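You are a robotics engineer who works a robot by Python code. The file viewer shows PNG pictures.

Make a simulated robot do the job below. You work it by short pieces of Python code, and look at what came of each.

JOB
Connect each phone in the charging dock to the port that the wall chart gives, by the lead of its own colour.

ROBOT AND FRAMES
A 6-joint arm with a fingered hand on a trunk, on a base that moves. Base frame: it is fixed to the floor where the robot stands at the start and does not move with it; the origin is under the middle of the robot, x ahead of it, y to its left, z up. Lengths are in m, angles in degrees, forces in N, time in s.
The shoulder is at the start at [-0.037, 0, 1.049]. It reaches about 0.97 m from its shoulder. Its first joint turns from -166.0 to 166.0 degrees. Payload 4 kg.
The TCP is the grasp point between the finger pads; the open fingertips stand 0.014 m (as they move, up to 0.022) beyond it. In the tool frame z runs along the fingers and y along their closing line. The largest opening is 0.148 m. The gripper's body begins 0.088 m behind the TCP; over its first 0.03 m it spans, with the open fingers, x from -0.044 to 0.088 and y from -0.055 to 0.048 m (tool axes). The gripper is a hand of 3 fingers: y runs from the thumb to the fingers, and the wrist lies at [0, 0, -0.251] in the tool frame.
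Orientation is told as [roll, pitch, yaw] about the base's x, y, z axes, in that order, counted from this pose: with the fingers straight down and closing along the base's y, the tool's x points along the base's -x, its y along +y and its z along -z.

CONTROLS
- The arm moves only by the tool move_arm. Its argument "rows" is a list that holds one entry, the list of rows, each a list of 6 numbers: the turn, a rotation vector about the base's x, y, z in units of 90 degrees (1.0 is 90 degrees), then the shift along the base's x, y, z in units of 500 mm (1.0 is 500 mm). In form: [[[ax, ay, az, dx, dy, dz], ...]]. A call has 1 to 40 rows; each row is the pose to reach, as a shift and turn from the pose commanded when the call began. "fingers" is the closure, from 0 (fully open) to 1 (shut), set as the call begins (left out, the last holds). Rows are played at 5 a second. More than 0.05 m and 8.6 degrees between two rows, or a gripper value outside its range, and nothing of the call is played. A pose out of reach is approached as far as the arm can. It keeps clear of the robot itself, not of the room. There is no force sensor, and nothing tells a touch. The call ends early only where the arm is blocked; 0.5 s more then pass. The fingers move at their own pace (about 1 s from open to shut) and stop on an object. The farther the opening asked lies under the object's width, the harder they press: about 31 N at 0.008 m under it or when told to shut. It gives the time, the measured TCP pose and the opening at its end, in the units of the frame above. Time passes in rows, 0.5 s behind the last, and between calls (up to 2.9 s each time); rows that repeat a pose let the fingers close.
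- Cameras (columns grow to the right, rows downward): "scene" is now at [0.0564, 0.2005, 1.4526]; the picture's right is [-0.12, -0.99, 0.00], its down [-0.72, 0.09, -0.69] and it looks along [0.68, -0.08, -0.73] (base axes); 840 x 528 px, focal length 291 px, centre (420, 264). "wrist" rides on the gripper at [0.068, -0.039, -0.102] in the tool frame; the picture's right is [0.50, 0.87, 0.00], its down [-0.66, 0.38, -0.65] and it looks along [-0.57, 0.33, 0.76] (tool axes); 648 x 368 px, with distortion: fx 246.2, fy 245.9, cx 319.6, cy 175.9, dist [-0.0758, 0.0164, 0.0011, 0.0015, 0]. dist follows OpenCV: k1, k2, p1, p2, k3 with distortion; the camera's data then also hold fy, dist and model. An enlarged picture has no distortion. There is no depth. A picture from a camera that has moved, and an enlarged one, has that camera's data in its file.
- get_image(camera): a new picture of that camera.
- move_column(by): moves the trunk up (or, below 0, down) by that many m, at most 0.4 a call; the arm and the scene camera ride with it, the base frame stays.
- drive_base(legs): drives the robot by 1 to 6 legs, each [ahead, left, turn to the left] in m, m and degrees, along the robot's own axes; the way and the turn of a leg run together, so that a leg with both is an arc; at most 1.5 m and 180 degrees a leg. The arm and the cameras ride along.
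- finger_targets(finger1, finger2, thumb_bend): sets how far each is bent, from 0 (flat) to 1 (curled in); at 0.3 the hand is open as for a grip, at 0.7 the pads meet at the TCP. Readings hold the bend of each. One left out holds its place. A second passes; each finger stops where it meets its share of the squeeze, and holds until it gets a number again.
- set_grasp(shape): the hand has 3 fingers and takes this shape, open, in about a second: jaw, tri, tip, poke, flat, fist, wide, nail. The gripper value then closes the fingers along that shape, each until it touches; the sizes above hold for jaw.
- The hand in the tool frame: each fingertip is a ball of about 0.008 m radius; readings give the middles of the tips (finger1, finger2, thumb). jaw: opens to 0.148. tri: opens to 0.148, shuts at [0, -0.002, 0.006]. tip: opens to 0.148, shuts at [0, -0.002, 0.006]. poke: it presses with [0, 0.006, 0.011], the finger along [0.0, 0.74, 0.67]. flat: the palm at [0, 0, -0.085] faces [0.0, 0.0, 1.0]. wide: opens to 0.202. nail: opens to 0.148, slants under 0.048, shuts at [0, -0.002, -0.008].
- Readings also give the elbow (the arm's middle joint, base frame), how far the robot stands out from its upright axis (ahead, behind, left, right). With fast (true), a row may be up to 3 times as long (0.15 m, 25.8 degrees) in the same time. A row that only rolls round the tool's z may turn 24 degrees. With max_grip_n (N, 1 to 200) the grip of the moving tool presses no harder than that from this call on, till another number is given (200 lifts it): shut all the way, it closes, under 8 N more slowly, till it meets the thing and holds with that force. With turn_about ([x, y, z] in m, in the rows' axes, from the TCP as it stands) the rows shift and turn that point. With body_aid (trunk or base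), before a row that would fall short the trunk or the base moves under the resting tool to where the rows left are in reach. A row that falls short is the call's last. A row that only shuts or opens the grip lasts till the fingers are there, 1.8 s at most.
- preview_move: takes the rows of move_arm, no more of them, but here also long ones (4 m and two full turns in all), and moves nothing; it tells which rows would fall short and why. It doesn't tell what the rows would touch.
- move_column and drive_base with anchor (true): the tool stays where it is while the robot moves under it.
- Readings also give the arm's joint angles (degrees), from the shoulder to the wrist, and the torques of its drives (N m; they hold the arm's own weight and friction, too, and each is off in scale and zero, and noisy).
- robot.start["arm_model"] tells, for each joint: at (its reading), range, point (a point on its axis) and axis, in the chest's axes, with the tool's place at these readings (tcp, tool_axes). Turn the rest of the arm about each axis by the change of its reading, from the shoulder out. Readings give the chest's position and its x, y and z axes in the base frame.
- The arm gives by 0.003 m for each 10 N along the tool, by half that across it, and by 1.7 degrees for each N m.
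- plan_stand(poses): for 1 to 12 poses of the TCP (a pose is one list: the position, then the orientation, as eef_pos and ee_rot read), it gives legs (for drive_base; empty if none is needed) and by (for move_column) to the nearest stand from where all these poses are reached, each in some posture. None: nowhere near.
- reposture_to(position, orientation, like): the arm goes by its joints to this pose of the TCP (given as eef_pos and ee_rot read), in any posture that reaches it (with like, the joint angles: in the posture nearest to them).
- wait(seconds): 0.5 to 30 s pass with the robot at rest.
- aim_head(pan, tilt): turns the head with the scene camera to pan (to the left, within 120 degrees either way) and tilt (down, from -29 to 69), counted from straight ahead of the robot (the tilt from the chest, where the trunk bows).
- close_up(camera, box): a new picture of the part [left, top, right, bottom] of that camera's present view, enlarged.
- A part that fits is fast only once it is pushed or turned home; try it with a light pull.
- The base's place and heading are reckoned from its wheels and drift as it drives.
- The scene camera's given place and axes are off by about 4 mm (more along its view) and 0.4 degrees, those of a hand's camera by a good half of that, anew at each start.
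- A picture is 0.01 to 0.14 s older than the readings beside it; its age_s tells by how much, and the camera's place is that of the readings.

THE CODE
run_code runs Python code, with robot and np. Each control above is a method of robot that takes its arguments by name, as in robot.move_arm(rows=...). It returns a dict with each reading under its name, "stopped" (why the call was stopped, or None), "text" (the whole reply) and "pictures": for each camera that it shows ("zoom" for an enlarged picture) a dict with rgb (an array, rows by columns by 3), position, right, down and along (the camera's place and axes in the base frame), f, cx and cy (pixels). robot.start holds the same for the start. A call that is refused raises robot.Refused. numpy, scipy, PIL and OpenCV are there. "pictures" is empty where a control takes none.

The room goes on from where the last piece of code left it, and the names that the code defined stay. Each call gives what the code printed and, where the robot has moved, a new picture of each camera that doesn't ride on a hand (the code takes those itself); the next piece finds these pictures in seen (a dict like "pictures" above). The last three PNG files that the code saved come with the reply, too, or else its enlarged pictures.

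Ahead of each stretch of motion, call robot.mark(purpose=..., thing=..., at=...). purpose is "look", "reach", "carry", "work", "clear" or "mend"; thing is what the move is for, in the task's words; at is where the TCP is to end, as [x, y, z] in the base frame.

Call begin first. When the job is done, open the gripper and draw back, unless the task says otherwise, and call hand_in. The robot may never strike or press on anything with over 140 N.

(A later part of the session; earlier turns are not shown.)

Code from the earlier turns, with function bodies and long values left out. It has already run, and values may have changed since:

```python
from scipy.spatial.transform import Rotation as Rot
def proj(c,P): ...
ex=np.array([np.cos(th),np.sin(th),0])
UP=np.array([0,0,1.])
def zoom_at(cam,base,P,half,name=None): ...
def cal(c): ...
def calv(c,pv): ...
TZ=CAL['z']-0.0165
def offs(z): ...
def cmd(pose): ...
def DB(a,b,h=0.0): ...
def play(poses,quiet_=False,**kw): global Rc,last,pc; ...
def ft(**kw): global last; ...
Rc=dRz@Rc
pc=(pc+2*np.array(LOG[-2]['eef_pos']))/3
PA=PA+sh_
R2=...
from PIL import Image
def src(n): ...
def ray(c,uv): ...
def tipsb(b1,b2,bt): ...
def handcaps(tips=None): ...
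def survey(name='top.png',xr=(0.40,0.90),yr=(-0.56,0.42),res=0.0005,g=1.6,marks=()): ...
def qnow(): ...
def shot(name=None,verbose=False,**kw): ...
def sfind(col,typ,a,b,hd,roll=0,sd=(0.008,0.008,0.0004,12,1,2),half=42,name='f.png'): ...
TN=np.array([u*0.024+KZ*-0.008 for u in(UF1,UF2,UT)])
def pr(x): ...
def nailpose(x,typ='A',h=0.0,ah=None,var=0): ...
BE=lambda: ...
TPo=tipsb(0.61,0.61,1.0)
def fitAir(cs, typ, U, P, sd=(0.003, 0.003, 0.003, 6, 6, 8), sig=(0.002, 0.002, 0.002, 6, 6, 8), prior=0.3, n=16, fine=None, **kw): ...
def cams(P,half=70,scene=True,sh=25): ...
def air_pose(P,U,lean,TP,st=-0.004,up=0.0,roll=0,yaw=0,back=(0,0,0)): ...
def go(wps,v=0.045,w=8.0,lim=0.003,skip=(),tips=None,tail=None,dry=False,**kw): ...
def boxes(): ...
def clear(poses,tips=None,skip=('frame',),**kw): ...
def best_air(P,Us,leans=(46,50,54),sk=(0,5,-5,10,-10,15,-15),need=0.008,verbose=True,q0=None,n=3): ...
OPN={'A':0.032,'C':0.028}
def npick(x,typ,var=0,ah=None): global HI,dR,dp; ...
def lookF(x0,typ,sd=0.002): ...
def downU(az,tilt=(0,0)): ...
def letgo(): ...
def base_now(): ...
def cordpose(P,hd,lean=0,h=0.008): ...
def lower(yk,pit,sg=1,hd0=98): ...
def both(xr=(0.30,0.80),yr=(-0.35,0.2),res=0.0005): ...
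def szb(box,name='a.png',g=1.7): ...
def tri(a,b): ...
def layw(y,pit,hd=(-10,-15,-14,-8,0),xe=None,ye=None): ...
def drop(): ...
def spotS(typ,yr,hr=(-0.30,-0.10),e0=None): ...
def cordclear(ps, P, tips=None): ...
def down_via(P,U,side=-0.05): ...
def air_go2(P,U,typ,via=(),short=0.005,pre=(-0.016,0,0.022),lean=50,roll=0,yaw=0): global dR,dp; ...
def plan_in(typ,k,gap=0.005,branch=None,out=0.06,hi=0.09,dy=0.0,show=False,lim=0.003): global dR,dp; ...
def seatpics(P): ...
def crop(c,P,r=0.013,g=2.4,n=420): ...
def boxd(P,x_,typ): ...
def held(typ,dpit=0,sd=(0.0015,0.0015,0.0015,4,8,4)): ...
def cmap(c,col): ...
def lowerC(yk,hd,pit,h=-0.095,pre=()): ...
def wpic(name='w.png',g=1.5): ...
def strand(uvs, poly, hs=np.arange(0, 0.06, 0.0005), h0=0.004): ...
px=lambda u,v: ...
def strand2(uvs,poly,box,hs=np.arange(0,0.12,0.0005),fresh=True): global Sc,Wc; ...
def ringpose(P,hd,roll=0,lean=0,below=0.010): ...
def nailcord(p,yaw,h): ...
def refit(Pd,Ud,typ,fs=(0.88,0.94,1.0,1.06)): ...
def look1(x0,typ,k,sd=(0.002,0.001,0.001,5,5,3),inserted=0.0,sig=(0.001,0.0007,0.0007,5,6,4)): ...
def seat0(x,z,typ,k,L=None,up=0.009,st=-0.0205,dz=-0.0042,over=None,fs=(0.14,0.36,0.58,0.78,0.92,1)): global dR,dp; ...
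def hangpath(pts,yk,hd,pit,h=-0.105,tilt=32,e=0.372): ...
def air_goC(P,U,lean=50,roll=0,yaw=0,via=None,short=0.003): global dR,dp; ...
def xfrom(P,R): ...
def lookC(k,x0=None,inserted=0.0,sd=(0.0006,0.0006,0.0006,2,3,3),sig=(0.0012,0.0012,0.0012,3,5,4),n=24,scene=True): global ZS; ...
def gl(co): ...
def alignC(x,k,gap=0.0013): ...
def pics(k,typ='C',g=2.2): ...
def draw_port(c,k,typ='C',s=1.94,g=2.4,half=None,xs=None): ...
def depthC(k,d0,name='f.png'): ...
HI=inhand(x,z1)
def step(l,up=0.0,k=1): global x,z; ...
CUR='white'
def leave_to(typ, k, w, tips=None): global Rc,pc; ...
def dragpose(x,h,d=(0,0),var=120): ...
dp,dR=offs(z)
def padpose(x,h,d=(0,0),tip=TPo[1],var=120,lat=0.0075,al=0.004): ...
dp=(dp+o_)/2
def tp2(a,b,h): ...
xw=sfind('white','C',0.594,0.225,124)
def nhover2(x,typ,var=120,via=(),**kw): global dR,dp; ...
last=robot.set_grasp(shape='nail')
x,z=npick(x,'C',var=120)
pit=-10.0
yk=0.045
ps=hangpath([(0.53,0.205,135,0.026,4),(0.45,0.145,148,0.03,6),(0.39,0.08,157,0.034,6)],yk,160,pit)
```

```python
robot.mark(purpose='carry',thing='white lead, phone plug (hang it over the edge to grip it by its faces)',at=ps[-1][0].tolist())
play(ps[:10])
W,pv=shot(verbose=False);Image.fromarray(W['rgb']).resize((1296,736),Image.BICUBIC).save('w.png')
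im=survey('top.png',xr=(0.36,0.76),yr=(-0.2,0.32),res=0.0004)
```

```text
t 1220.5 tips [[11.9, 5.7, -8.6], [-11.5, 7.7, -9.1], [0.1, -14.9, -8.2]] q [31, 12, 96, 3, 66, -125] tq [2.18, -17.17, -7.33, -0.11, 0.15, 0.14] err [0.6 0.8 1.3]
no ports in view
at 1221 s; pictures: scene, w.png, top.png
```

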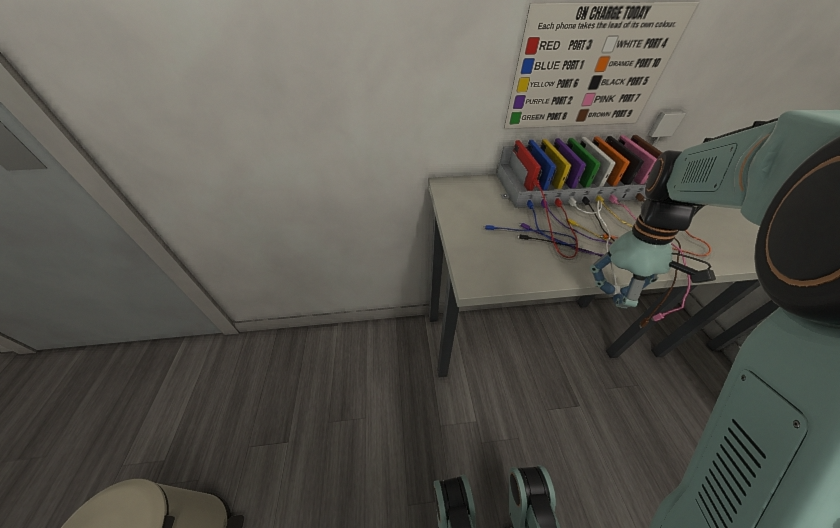

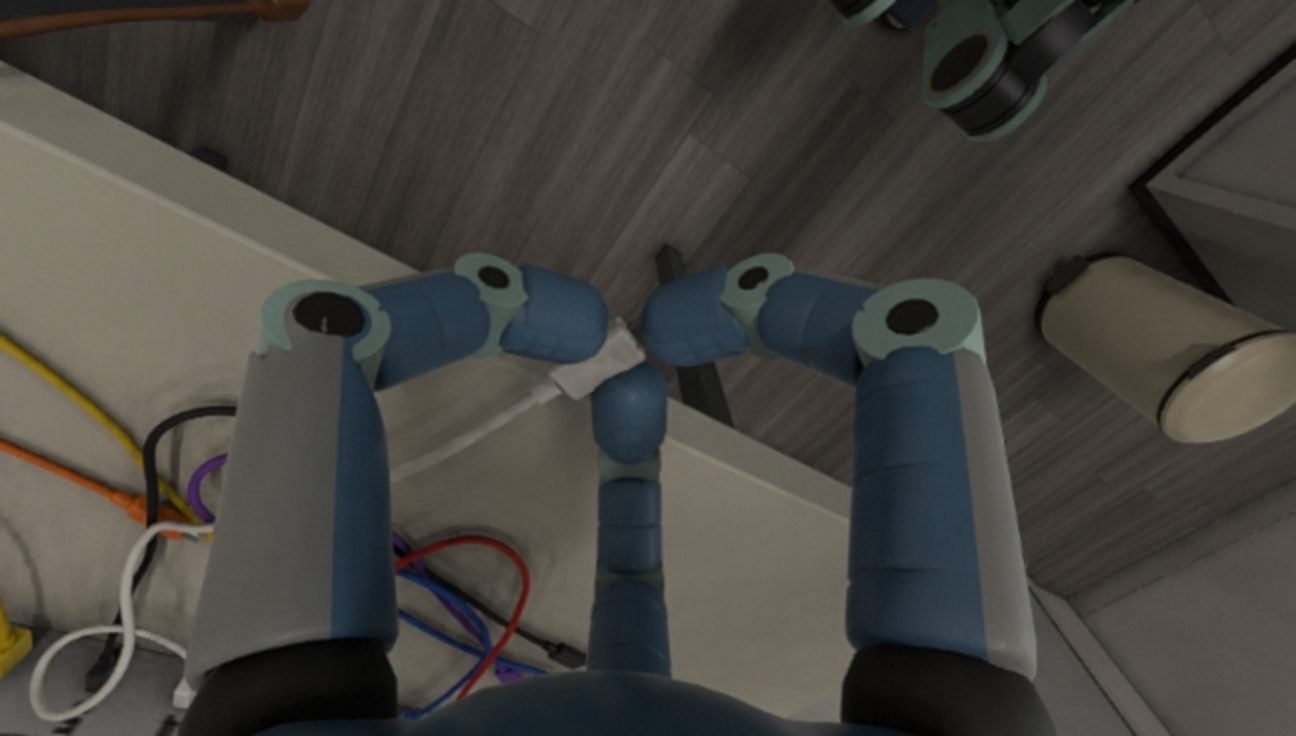

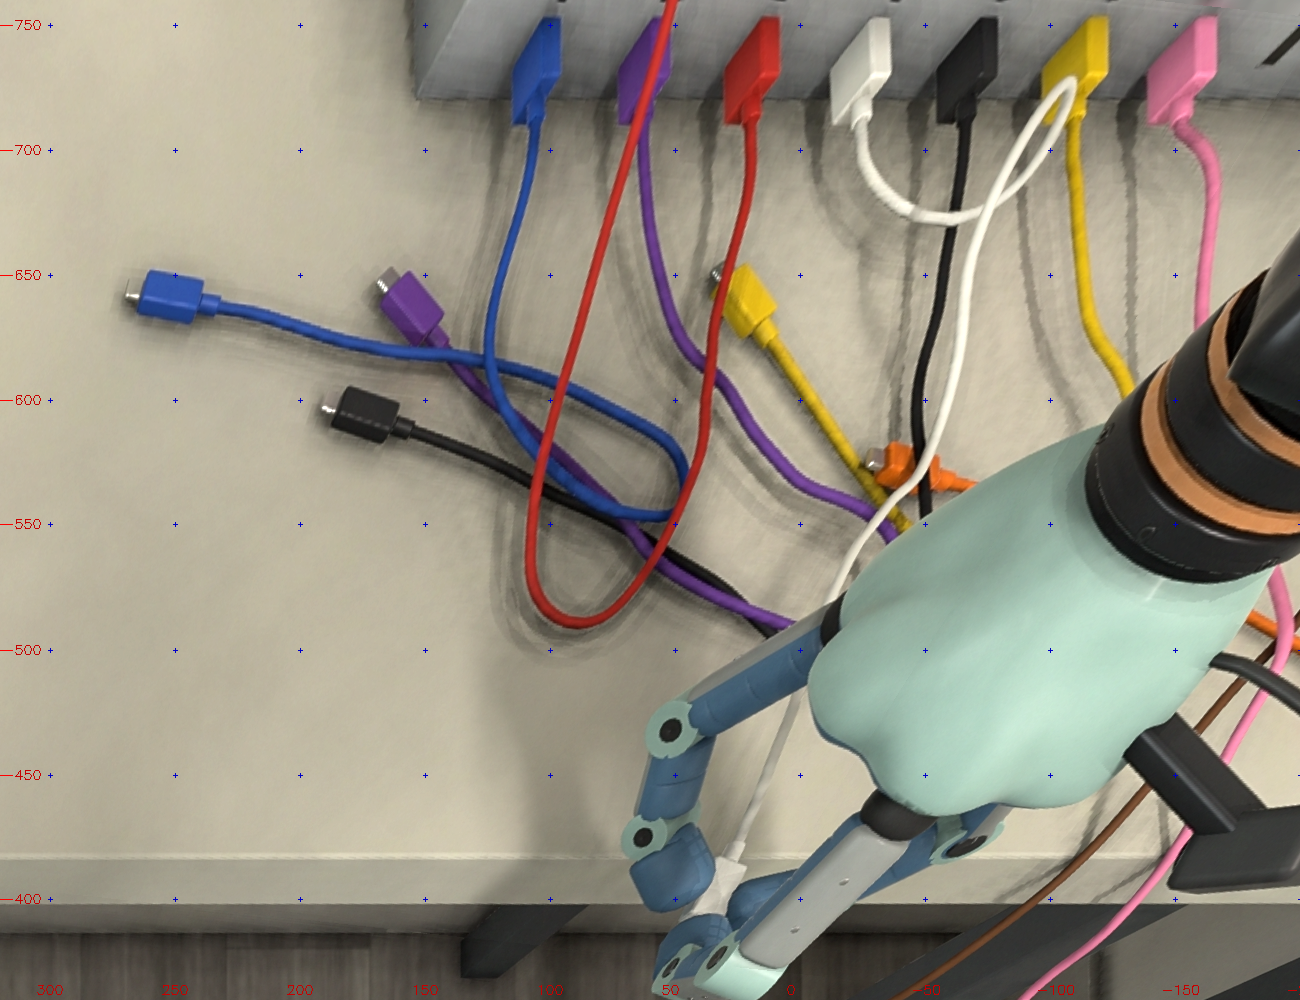

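```python
play(ps[10:15])
W,pv=shot(verbose=False);Image.fromarray(W['rgb']).resize((1296,736),Image.BICUBIC).save('w.png')
Sc=cal(robot.get_image(camera='scene')['pictures']['scene']);z_=zoom_at('scene',Sc,DB(0.62,-0.02,0.03),60);Image.fromarray(np.clip(z_['rgb']*1.5,0,255).astype(np.uint8)).save('a.png')
```

```text
t 1222.1 tips [[11.7, 5.9, -8.6], [-11.5, 7.7, -9.1], [-0.1, -13.6, -9.1]] q [28, 8, 124, -25, 18, -104] tq [2.78, -14.15, -5.24, -0.19, -0.19, 0.12] err [0.3 1.9 2.5]
no ports in view
at 1222 s; pictures: scene, w.png, a.png
```

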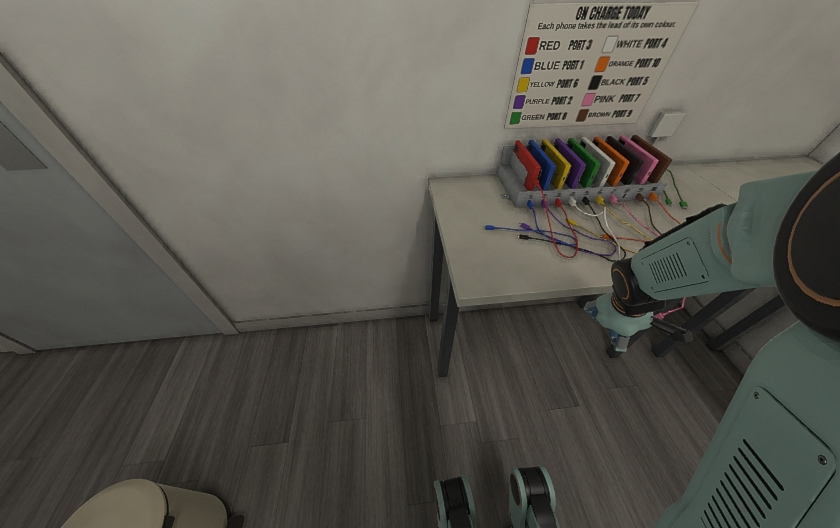

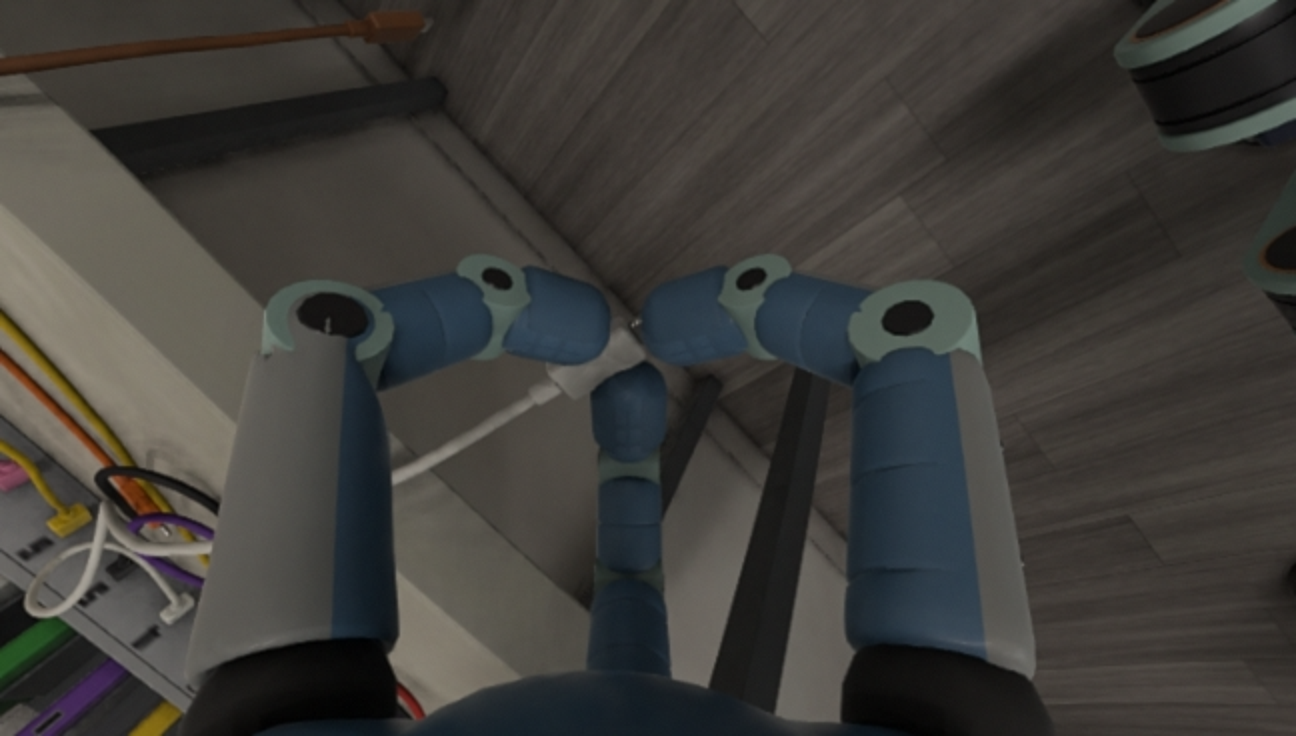

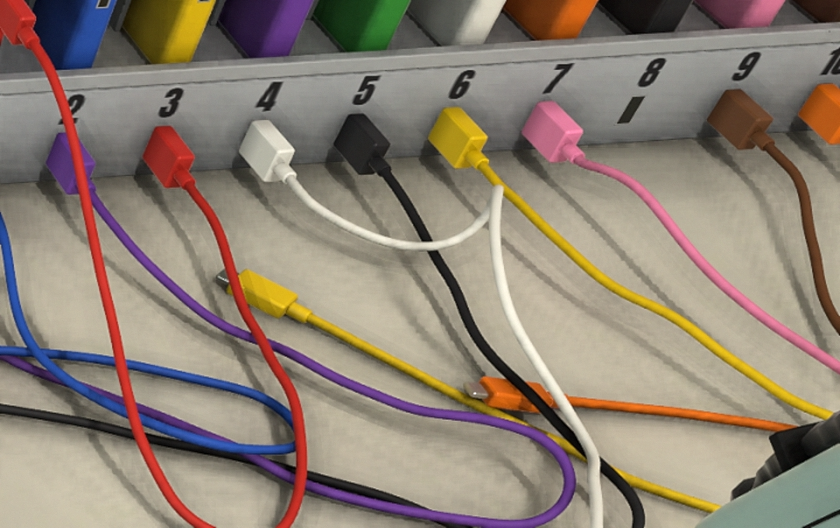

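```python
play(ps[15:])
W,pv=shot(verbose=False);Image.fromarray(W['rgb']).resize((1296,736),Image.BICUBIC).save('w.png')
Sc=cal(robot.get_image(camera='scene')['pictures']['scene']);z_=zoom_at('scene',Sc,DB(0.57,-0.01,0.02),80);Image.fromarray(np.clip(z_['rgb']*1.5,0,255).astype(np.uint8)).save('a.png')
```

```text
t 1223.2 tips [[11.7, 5.9, -8.6], [-11.5, 7.7, -9.1], [-0.1, -13.6, -9.1]] q [35, 16, 132, -44, -15, -84] tq [2.89, -16.32, -3.83, 0.27, -0.32, 0.02] err [-1.2 -0.1  0. ]
no ports in view
at 1223 s; pictures: scene, w.png, a.png
```

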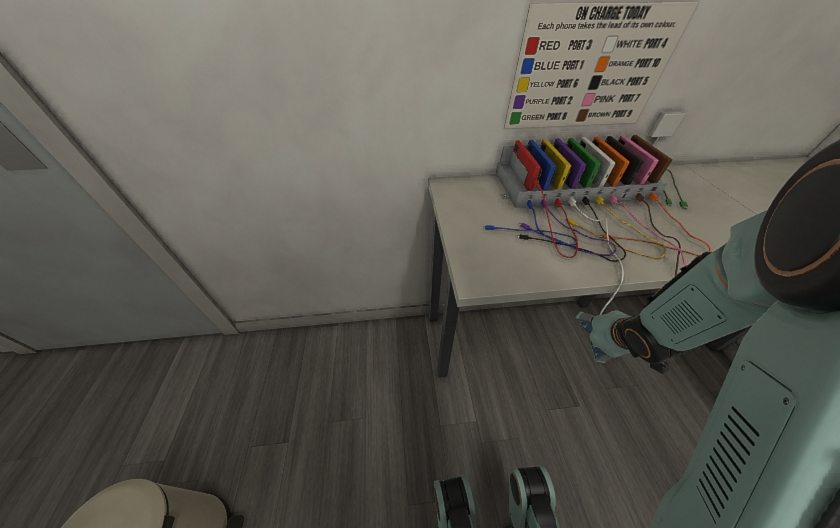

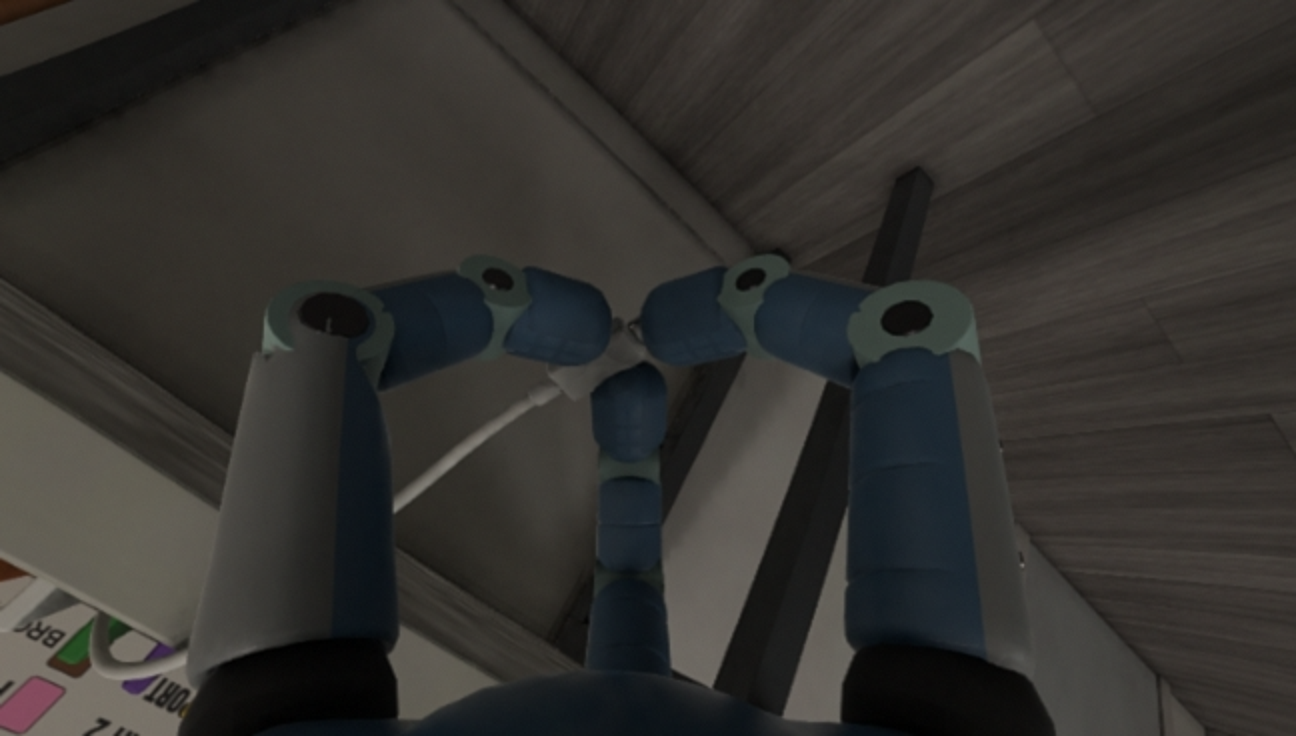

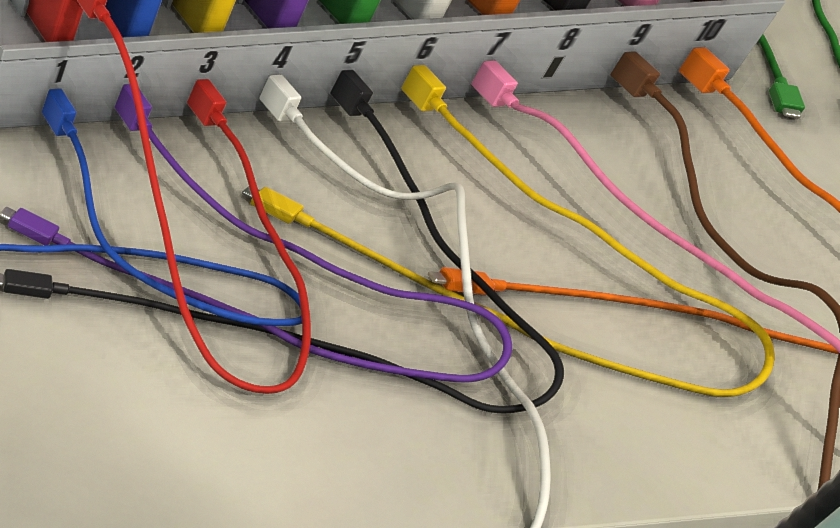

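```python
z_=zoom_at('scene',Sc,DB(0.53,-0.01,0.01),28);Image.fromarray(np.clip(z_['rgb']*1.5,0,255).astype(np.uint8)).resize((1260,792),Image.BICUBIC).save('a.png')
```

```text
at 1223 s; pictures: a.png
```

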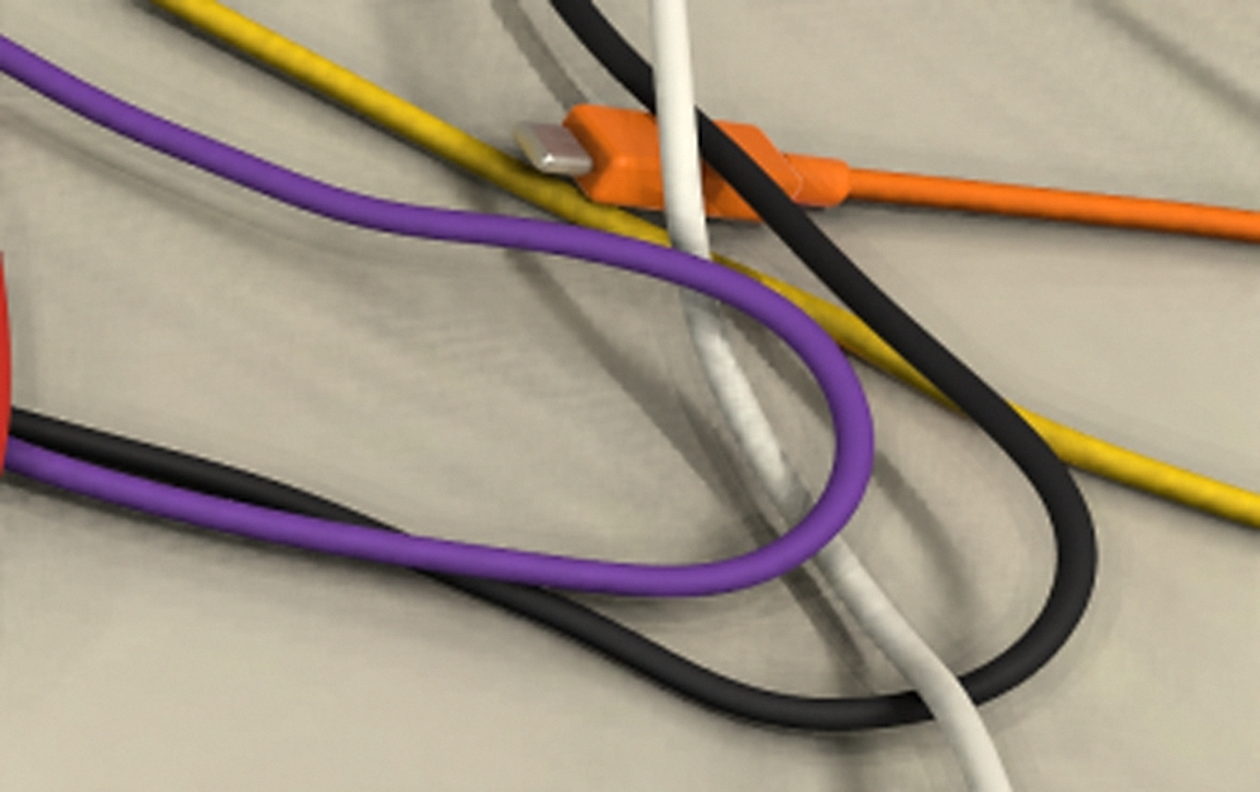

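```python
p0=pc.copy();play([(p0-UP*0.007,Rc),(p0-UP*0.014,Rc)])
Sc=cal(robot.get_image(camera='scene')['pictures']['scene']);z_=zoom_at('scene',Sc,DB(0.57,-0.01,0.02),80);Image.fromarray(np.clip(z_['rgb']*1.5,0,255).astype(np.uint8)).save('b.png')
letgo()
Sc=cal(robot.get_image(camera='scene')['pictures']['scene']);z_=zoom_at('scene',Sc,DB(0.5,-0.0,0.0),120);Image.fromarray(np.clip(z_['rgb']*1.5,0,255).astype(np.uint8)).save('a.png')
W,pv=shot(verbose=False);Image.fromarray(np.clip(W['rgb']*1.6,0,255).astype(np.uint8)).resize((1296,736),Image.BICUBIC).save('w.png')
```

```text
t 1224.1 tips [[11.7, 5.9, -8.6], [-11.5, 7.7, -9.1], [-0.1, -13.6, -9.1]] q [35, 18, 132, -38, -17, -89] tq [2.38, -15.42, -4.15, 0.28, -0.29, 0.02] err [-0.8  0.3  2.6]
t 1225.6 tips [[27.5, 15.4, -6.8], [-28.5, 15.3, -7.8], [-0.4, -32.6, -7.3]] q [34, 18, 132, -38, -17, -89] tq [2.82, -15.71, -3.85, 0.21, -0.3, 0.11] err [-0.5  0.4  2.5]
no ports in view
at 1226 s; pictures: scene, b.png, a.png, w.png
```

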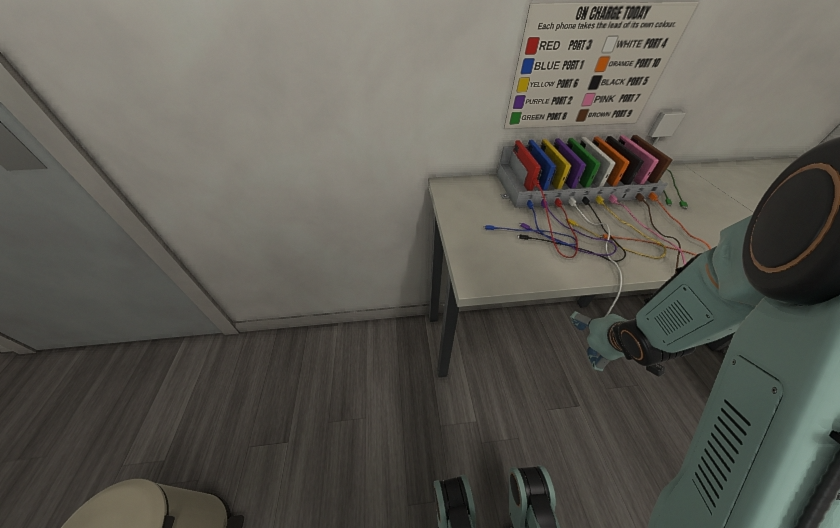

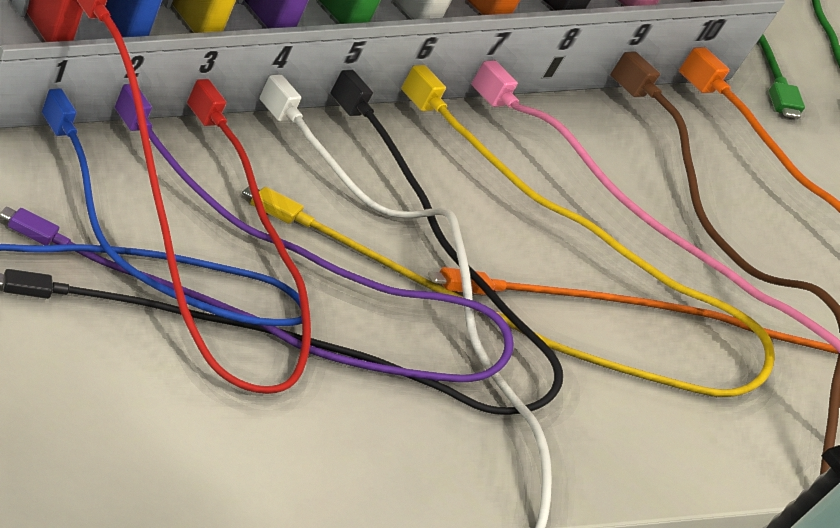

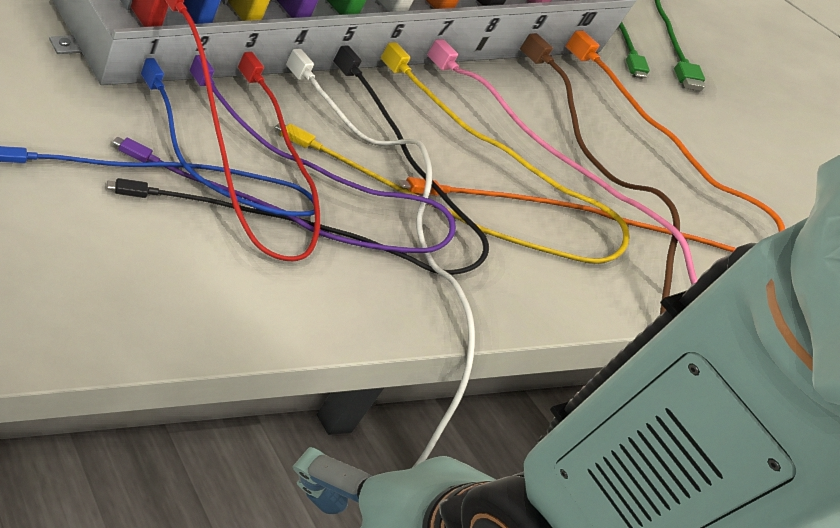

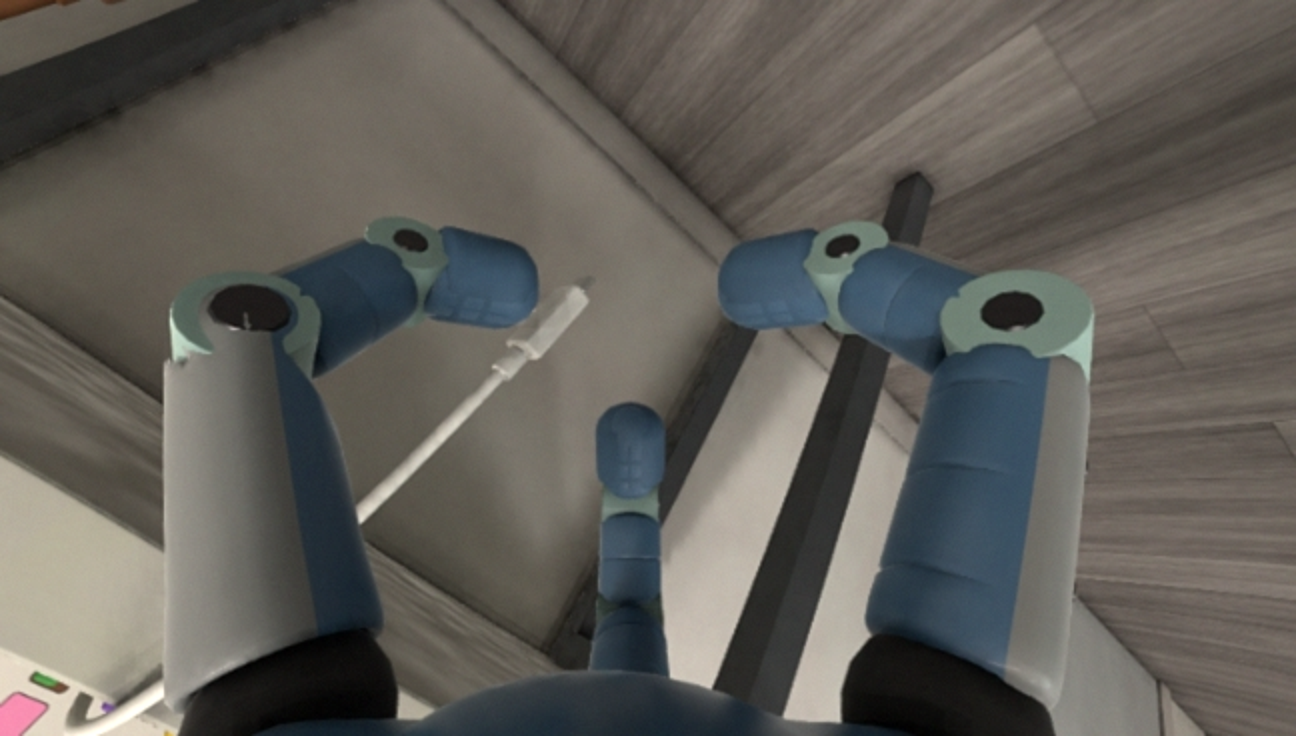

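```python
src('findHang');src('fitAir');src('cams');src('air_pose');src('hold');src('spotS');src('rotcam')
W,pv=shot(verbose=False);Wc=calv(W,pv);Image.fromarray(np.clip(W['rgb']*1.6,0,255).astype(np.uint8)).resize((1296,736),Image.BICUBIC).save('w.png')
o,d=ray(Wc,(274.5,161.5))
for e_ in (0.38,0.39,0.40,0.41): P0=o+d*((e_-o@ex)/(d@ex));print(np.round(BE()@(P0-[0,0,TZ])*1e3),round(np.linalg.norm(P0-o)*1e3))
zw=calv(zoom_at('wrist',Wc,P0,40),pv);Image.fromarray(np.clip(zw['rgb']*1.8,0,255).astype(np.uint8)).save('a.png')
```

```text
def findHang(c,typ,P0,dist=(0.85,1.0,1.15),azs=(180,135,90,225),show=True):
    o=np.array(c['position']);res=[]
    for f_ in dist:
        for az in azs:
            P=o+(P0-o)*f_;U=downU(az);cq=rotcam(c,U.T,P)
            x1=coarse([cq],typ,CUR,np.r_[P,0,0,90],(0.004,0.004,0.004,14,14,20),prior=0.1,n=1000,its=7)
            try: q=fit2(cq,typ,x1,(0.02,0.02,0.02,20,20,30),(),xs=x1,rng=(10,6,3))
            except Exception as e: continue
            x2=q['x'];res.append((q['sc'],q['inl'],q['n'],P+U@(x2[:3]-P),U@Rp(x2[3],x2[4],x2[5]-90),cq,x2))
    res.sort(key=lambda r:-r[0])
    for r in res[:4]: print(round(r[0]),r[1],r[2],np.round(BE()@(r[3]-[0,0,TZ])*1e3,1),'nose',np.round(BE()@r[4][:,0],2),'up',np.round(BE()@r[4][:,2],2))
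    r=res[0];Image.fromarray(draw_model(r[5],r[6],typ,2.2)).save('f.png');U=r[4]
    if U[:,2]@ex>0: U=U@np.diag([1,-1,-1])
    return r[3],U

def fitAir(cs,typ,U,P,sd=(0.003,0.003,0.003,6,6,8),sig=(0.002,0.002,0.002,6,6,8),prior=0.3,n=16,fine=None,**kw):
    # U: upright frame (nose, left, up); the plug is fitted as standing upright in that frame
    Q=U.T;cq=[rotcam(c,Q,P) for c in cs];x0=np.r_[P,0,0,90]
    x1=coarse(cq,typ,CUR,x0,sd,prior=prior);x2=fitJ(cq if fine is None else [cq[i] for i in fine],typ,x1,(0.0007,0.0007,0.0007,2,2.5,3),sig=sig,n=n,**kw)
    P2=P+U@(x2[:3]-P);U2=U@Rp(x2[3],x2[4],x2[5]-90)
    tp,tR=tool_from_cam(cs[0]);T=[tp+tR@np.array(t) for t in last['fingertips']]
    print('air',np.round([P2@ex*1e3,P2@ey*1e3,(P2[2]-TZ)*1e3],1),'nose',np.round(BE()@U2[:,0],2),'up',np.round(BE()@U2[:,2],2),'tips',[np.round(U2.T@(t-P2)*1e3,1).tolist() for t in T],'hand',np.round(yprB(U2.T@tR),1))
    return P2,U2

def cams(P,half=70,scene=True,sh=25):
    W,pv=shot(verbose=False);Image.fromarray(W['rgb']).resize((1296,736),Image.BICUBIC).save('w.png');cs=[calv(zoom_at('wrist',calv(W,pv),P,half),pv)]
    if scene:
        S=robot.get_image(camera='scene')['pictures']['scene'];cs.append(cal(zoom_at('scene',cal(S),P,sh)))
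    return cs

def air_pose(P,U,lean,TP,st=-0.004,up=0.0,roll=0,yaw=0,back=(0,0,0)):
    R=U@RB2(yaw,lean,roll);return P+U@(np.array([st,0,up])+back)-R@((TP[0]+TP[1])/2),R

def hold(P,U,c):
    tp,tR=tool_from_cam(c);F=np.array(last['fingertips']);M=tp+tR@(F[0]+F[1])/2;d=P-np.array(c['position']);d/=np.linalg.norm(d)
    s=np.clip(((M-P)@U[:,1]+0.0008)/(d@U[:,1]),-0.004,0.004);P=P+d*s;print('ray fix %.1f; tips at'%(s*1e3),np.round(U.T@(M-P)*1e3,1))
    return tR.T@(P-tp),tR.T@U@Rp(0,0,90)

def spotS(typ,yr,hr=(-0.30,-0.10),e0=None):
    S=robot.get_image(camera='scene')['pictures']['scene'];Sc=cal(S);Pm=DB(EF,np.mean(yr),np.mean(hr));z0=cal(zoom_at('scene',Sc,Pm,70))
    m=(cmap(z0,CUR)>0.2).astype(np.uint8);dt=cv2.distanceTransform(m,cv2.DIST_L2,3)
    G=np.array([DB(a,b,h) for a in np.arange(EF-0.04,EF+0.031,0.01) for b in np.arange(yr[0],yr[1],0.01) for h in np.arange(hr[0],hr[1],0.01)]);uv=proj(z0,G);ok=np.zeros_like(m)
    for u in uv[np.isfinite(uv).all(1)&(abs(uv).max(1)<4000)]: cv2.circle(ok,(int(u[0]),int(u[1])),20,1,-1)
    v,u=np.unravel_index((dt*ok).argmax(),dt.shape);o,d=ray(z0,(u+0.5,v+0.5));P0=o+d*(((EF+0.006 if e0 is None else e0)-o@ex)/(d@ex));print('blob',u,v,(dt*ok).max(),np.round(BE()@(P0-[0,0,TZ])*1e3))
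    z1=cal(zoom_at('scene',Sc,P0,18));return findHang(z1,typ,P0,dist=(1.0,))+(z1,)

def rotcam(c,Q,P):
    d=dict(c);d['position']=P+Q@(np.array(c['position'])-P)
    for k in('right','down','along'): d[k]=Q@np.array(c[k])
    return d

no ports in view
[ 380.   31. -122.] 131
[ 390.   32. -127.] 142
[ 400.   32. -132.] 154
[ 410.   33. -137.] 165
at 1226 s; pictures: w.png, a.png
```

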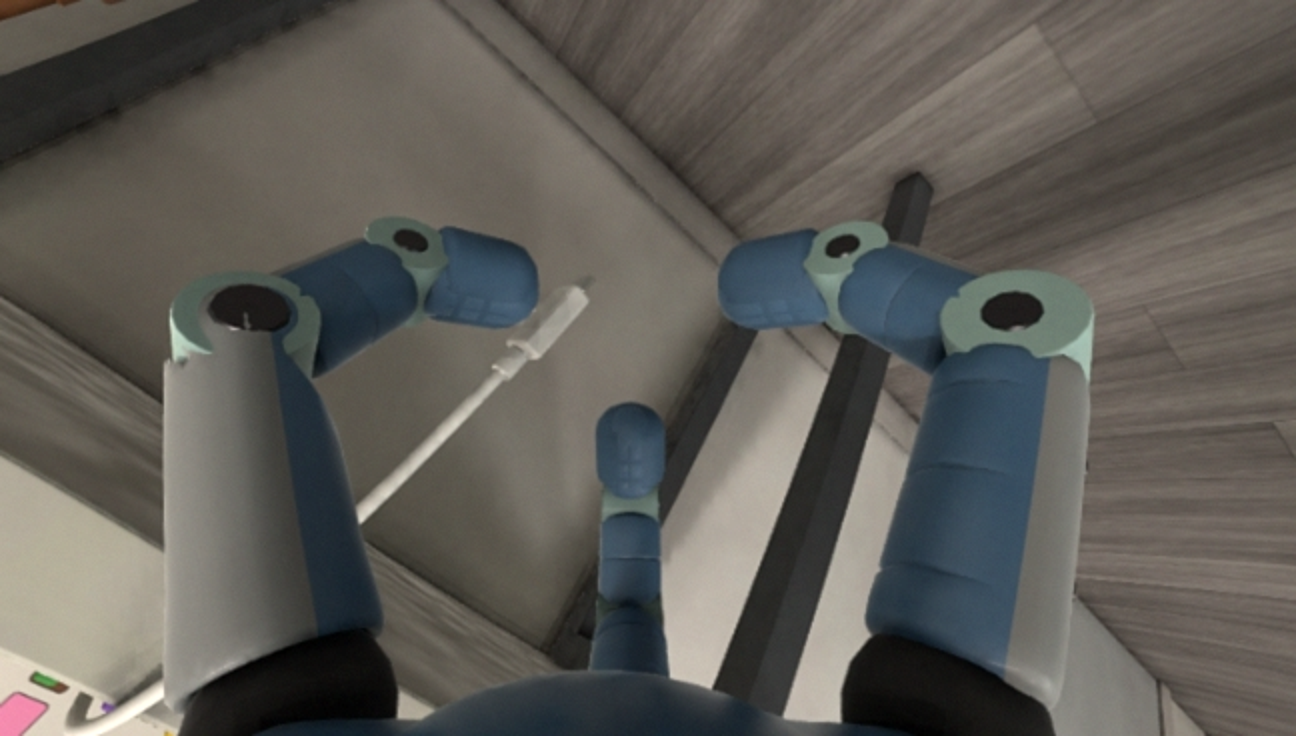

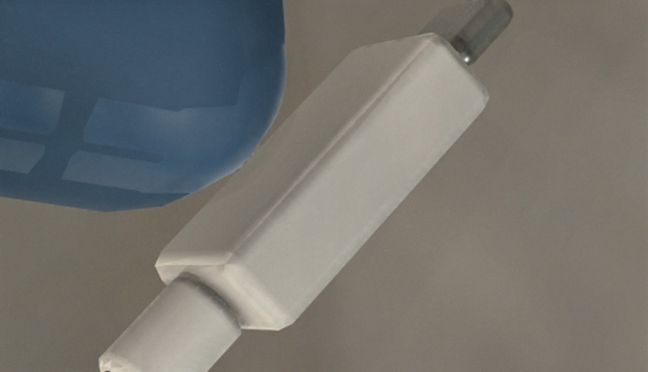

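```python
from scipy.optimize import least_squares
def pnp(c,loc,uv,P0,Us):
    best=None
    for U in Us:
        f=lambda u:(proj(c,P0+u[:3]+(np.array(loc)@(U@Rot.from_rotvec(u[3:]).as_matrix()).T))-np.array(uv)).ravel()
        r=least_squares(f,np.zeros(6),x_scale=[1e-3]*3+[0.05]*3)
        if best is None or r.cost<best[0]: best=(r.cost,P0+r.x[:3],U@Rot.from_rotvec(r.x[3:]).as_matrix())
    print('pnp rms',round(np.sqrt(2*best[0]/len(uv)),1),np.round(BE()@(best[1]-[0,0,TZ])*1e3,1),'nose',np.round(BE()@best[2][:,0],2),'up',np.round(BE()@best[2][:,2],2));return best[1:]
l_,t_,w_=0.0109,0.0030,0.0058
print(zw['rgb'].shape)
for s in (1,-1):
    Pd,Ud=pnp(zw,[(-l_,s*t_,w_),(-l_,-s*t_,w_),(l_,s*t_,w_),(l_,-s*t_,w_),(-l_,s*t_,-w_),(l_,s*t_,-w_)],[(232,262),(285,328),(432,36),(490,97),(157,263),(362,50)],P0,[downU(a) for a in(180,135,225)])
    globals()['R%d'%(s+1)]=(Pd,Ud)
```

```text
(372, 648, 3)
pnp rms 3.7 [ 387.1   31.  -125.6] nose [-0.14  0.05 -0.99] up [-0.96  0.25  0.15]
pnp rms 8.8 [ 384.6   31.1 -123.9] nose [-0.72  0.01 -0.7 ] up [ 0.66  0.34 -0.67]
at 1226 s; pictures: none, as the robot has not moved
```

```python
Pd,Ud=R2
Pd,Ud=fitAir(cams(Pd,scene=False),'C',Ud,Pd,sd=(0.002,0.002,0.002,3,3,4))
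o_=best_air(Pd,[Ud])
print(np.round(qnow()))
```

```text
no ports in view
fitJ C [ 386.22   32.91 -121.85] [-26.9  -0.5  89.9] inl ['96/123'] sd [0.22 0.17 0.54] [0.2 0.8 0.6]
  plug frame: L [-8.   6.5 38.2] R [22.5 47.6 15.4] heights L,R [-115.2  -74.4] hand [126.9 -21.6 -47.7]
fitJ C [ 386.16   33.03 -121.57] [-27.   -0.7  89.7] inl ['97/123'] sd [0.22 0.16 0.52] [0.3 0.8 0.5]
  plug frame: L [-7.9  6.1 38.3] R [22.4 47.4 15.6] heights L,R [-115.2  -74.4] hand [126.9 -21.6 -47.7]
air [ 383.1   30.6 -123.3] nose [-0.12  0.05 -0.99] up [-0.96  0.24  0.13] tips [[22.4, -15.6, 47.4], [-7.9, -38.3, 6.1], [-9.2, 16.5, 14.9]] hand [127.6 -21.9 -48.4]
  side 0 lean 50 roll 0 yaw 0 clear 30.0  [[41, 19, 128, 111, 23, -129], [41, 19, 128, -69, -23, 51]]
[ 34.  18. 132. -38. -17. -89.]
at 1226 s; pictures: w.png, f.png
```

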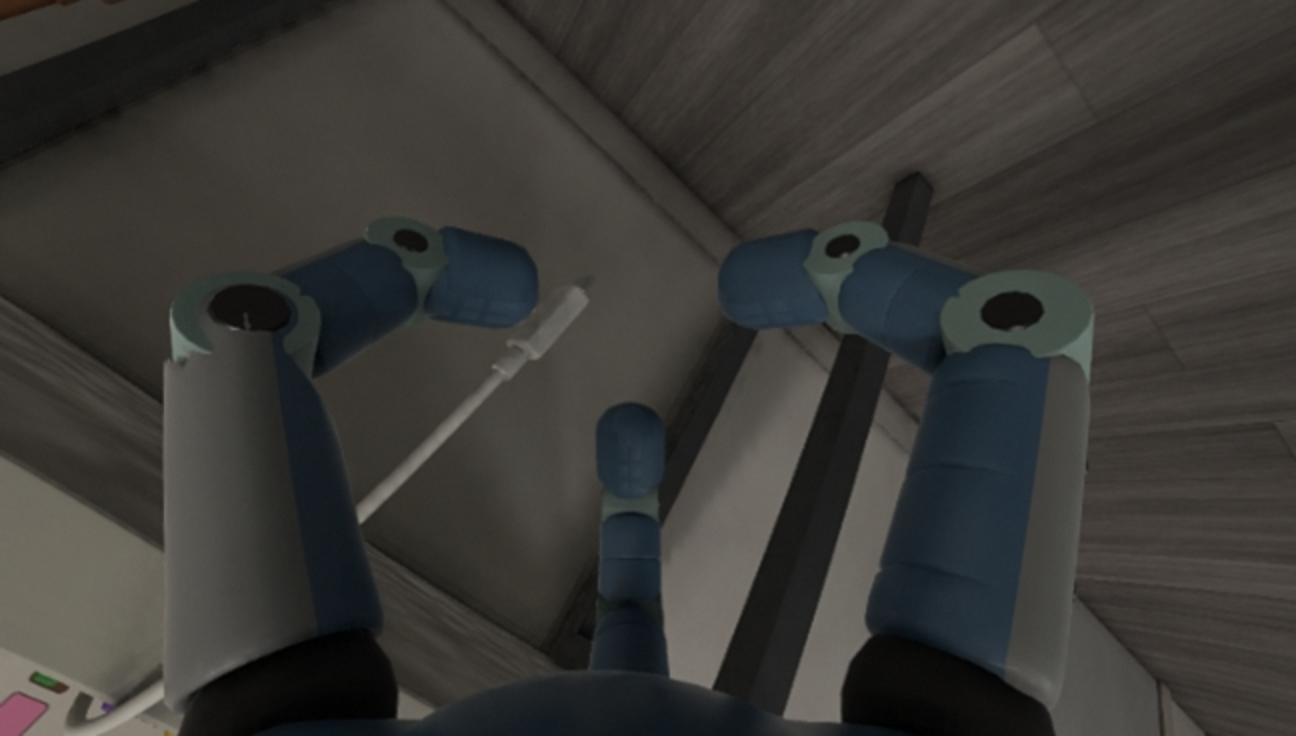

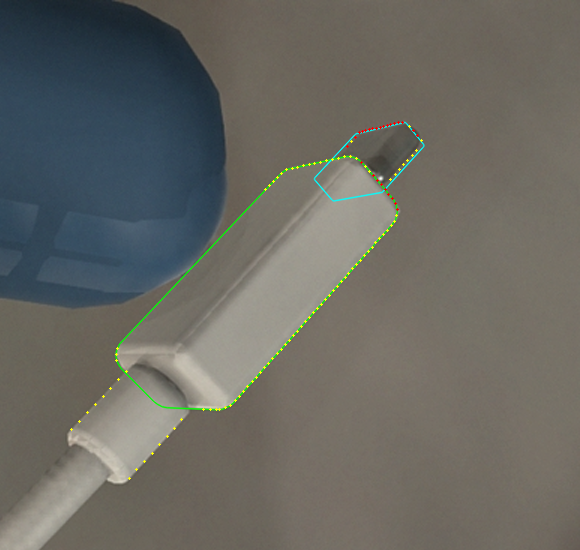

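```python
def plugclear(ps,P,U,tips):
    # least distance (mm) from the hand to the hanging plug and the 10 cm of cord behind it
    C=handcaps(tips);t=np.linspace(0,1,7)[:,None];pts=np.vstack([a+(b-a)*t for _,a,b,r in C]);rad=np.repeat([c[3] for c in C],7)
    K=np.array([P+U[:,0]*s for s in np.arange(0.016,-0.101,-0.004)]);rk=np.where(np.arange(0.016,-0.101,-0.004)>-0.013,0.006,0.002)
    return [round(float((np.linalg.norm((p+pts@R.T)[:,None]-K[None],axis=2)-rad[:,None]-rk[None]).min()*1e3)) for p,R in ps]
def air_planC(P,U,lean=51,roll=0,yaw=0,short=0.003,off=0.022,via=()):
    global dp,dR,pc,Rc
    dp,dR=np.array([0,0,0.0007]),np.eye(3);TPg=tipsb(0.681,0.681,1);ap=lambda b:cmd(air_pose(P,U,lean,TPg,roll=roll,yaw=yaw,back=b))
    tn=np.array(last['fingertips']);w1=ap((-0.016,0,0.042))
    p1=go([(pc-Rc[:,2]*off-ex*0.008,Rc)]+list(via)+[w1],tips=tn,dry=True);print('plug clearance',plugclear(p1,P,U,tn))
    p2=[ap((-0.013,0,0.034)),ap((-0.008,0,0.02)),ap((-0.003,0,0.009)),ap((0,0,short))];print(plugclear([w1]+p2,P,U,TPo));clear(p2,TPo)
    return p1,p2
def air_runC(p1,p2,P,U,grip=20):
    global dp,dR
    robot.mark(purpose='reach',thing='%s lead, hanging phone plug'%CUR,at=p2[-1][0].tolist())
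    play(p1,max_grip_n=grip);ft(finger1=0.62,finger2=0.62,thumb_bend=1.0);play(p2)
    P,U=refit(P,U,'C',fs=(0.96,1.0,1.04));dp,dR=offs(cams(P,scene=False)[0]);return P,U
p1,p2=air_planC(Pd,Ud)
```

```text
rows 17 way [[35, 18, 132, -40, -17, -88], [36, 14, 135, -45, -16, -83], [44, 13, 134, -75, -24, 54]] J2min 12 J3 132 135 |J5|min 16
clearance all > 12 mm
plug clearance [16, 31, 29, 23, 16, 8, 2, 1, 4, 10, 17, 24, 31, 35, 39, 41, 41]
[31, 23, 12, 8, 4]
clearance all > 12 mm
at 1226 s; pictures: scene
```

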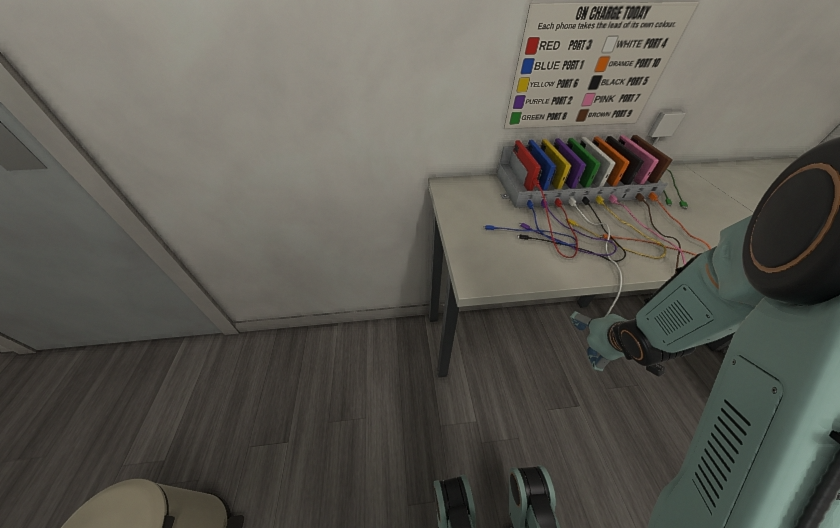

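```python
def air_planC(P,U,lean=51,roll=0,yaw=0,short=0.003,off=0.02,out=0.022,via=(),far=0.05):
    global dp,dR,pc,Rc
    dp,dR=np.array([0,0,0.0007]),np.eye(3);TPg=tipsb(0.681,0.681,1);ap=lambda b:cmd(air_pose(P,U,lean,TPg,roll=roll,yaw=yaw,back=b))
    tn=np.array(last['fingertips']);w1=ap((-0.016,0,far))
    p1=go(([(pc-Rc[:,2]*off-ex*out,Rc)] if off or out else [])+list(via)+[w1],tips=tn,dry=True);print('plug clearance',plugclear(p1,P,U,tn))
    p2=[ap((-0.013,0,far-0.012)),ap((-0.008,0,0.022)),ap((-0.003,0,0.009)),ap((0,0,short))];print(plugclear([w1]+p2,P,U,TPo));clear(p2,TPo)
    return p1,p2
p1,p2=air_planC(Pd,Ud)
if min(plugclear(p1,Pd,Ud,np.array(last['fingertips'])))>=8: Pd,Ud=air_runC(p1,p2,Pd,Ud)
```

```text
rows 18 way [[35, 18, 132, -40, -17, -88], [38, 14, 137, -44, -18, -85], [45, 13, 135, -75, -25, 53]] J2min 12 J3 132 137 |J5|min 17
clearance all > 12 mm
plug clearance [17, 39, 37, 32, 25, 20, 15, 13, 13, 16, 20, 26, 31, 37, 42, 46, 48, 48]
[37, 26, 14, 8, 4]
clearance all > 12 mm
t 1230.0 tips [[27.5, 15.4, -6.8], [-28.5, 15.3, -7.8], [-0.4, -32.6, -7.3]] q [44, 13, 135, -75, -25, 53] tq [2.72, -13.63, -3.97, 0.35, -0.3, 0.15] err [ 0.7  0.7 -1.3]
t 1231.2 bend [0.67, 0.67, 0.92] tips [[14.5, 9.2, 0.4], [-15.0, 8.2, 1.2], [-0.1, 9.6, -24.0]] 
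t 1232.4 tips [[19.9, 11.8, 6.1], [-19.6, 11.4, 5.7], [-0.8, 28.5, -38.8]] q [40, 19, 128, -73, -22, 54] tq [3.04, -16.65, -3.74, 0.41, -0.32, 0.07] err [0.7 1.4 0.8]
no ports in view
fitJ C [ 382.99   36.13 -123.19] [-26.4  -1.   91. ] inl ['155/159'] sd [0.22 0.24 0.34] [0.3 0.5 0.5]
  plug frame: L [ -8.5  -3.4 -17.8] R [-8.4 -3.1 21.7] heights L,R [-126.1 -126.5] hand [ 0.2 51.1 -0.2]
fitJ C [ 382.7    31.22 -122.23] [-26.5  -0.9  90.9] inl ['153/159'] sd [0.21 0.23 0.33] [0.3 0.5 0.5]
  plug frame: L [ -8.6  -3.1 -17.7] R [-8.5 -3.  21.8] heights L,R [-125.  -125.4] hand [ 0.2 51.1 -0.2]
fitJ C [ 382.4    26.31 -121.26] [-26.6  -0.7  90.7] inl ['153/159'] sd [0.21 0.23 0.33] [0.3 0.5 0.5]
  plug frame: L [ -8.7  -2.9 -17.6] R [-8.5 -2.9 21.9] heights L,R [-123.9 -124.3] hand [ 0.2 51.1 -0.2]
[130, 130, 130]
fitJ C [ 382.01   30.55 -122.56] [-26.5   0.   90. ] inl ['153/159'] sd [0.17 0.17 0.25] [0.3 0.4 0.4]
  plug frame: L [ -8.6  -3.2 -17.7] R [-8.4 -3.  21.8] heights L,R [-125.8 -125.5] hand [ 0.1 52.  -1.1]
fitJ C [ 382.01   30.55 -122.56] [-26.5   0.   90. ] inl ['153/159'] sd [0.22 0.22 0.33] [0.3 0.5 0.4]
  plug frame: L [ -8.6  -3.2 -17.7] R [-8.4 -3.  21.8] heights L,R [-125.8 -125.5] hand [ 0.1 52.  -1.1]
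air [ 382.    30.5 -122.6] nose [-0.11  0.05 -0.99] up [-0.96  0.26  0.12] tips [[-8.4, -21.8, -3.0], [-8.6, 17.7, -3.2], [-54.1, -0.9, 11.1]] hand [ 0.1 52.  -1.1]
no ports in view
at 1232 s; pictures: scene, f.png, w.png
```

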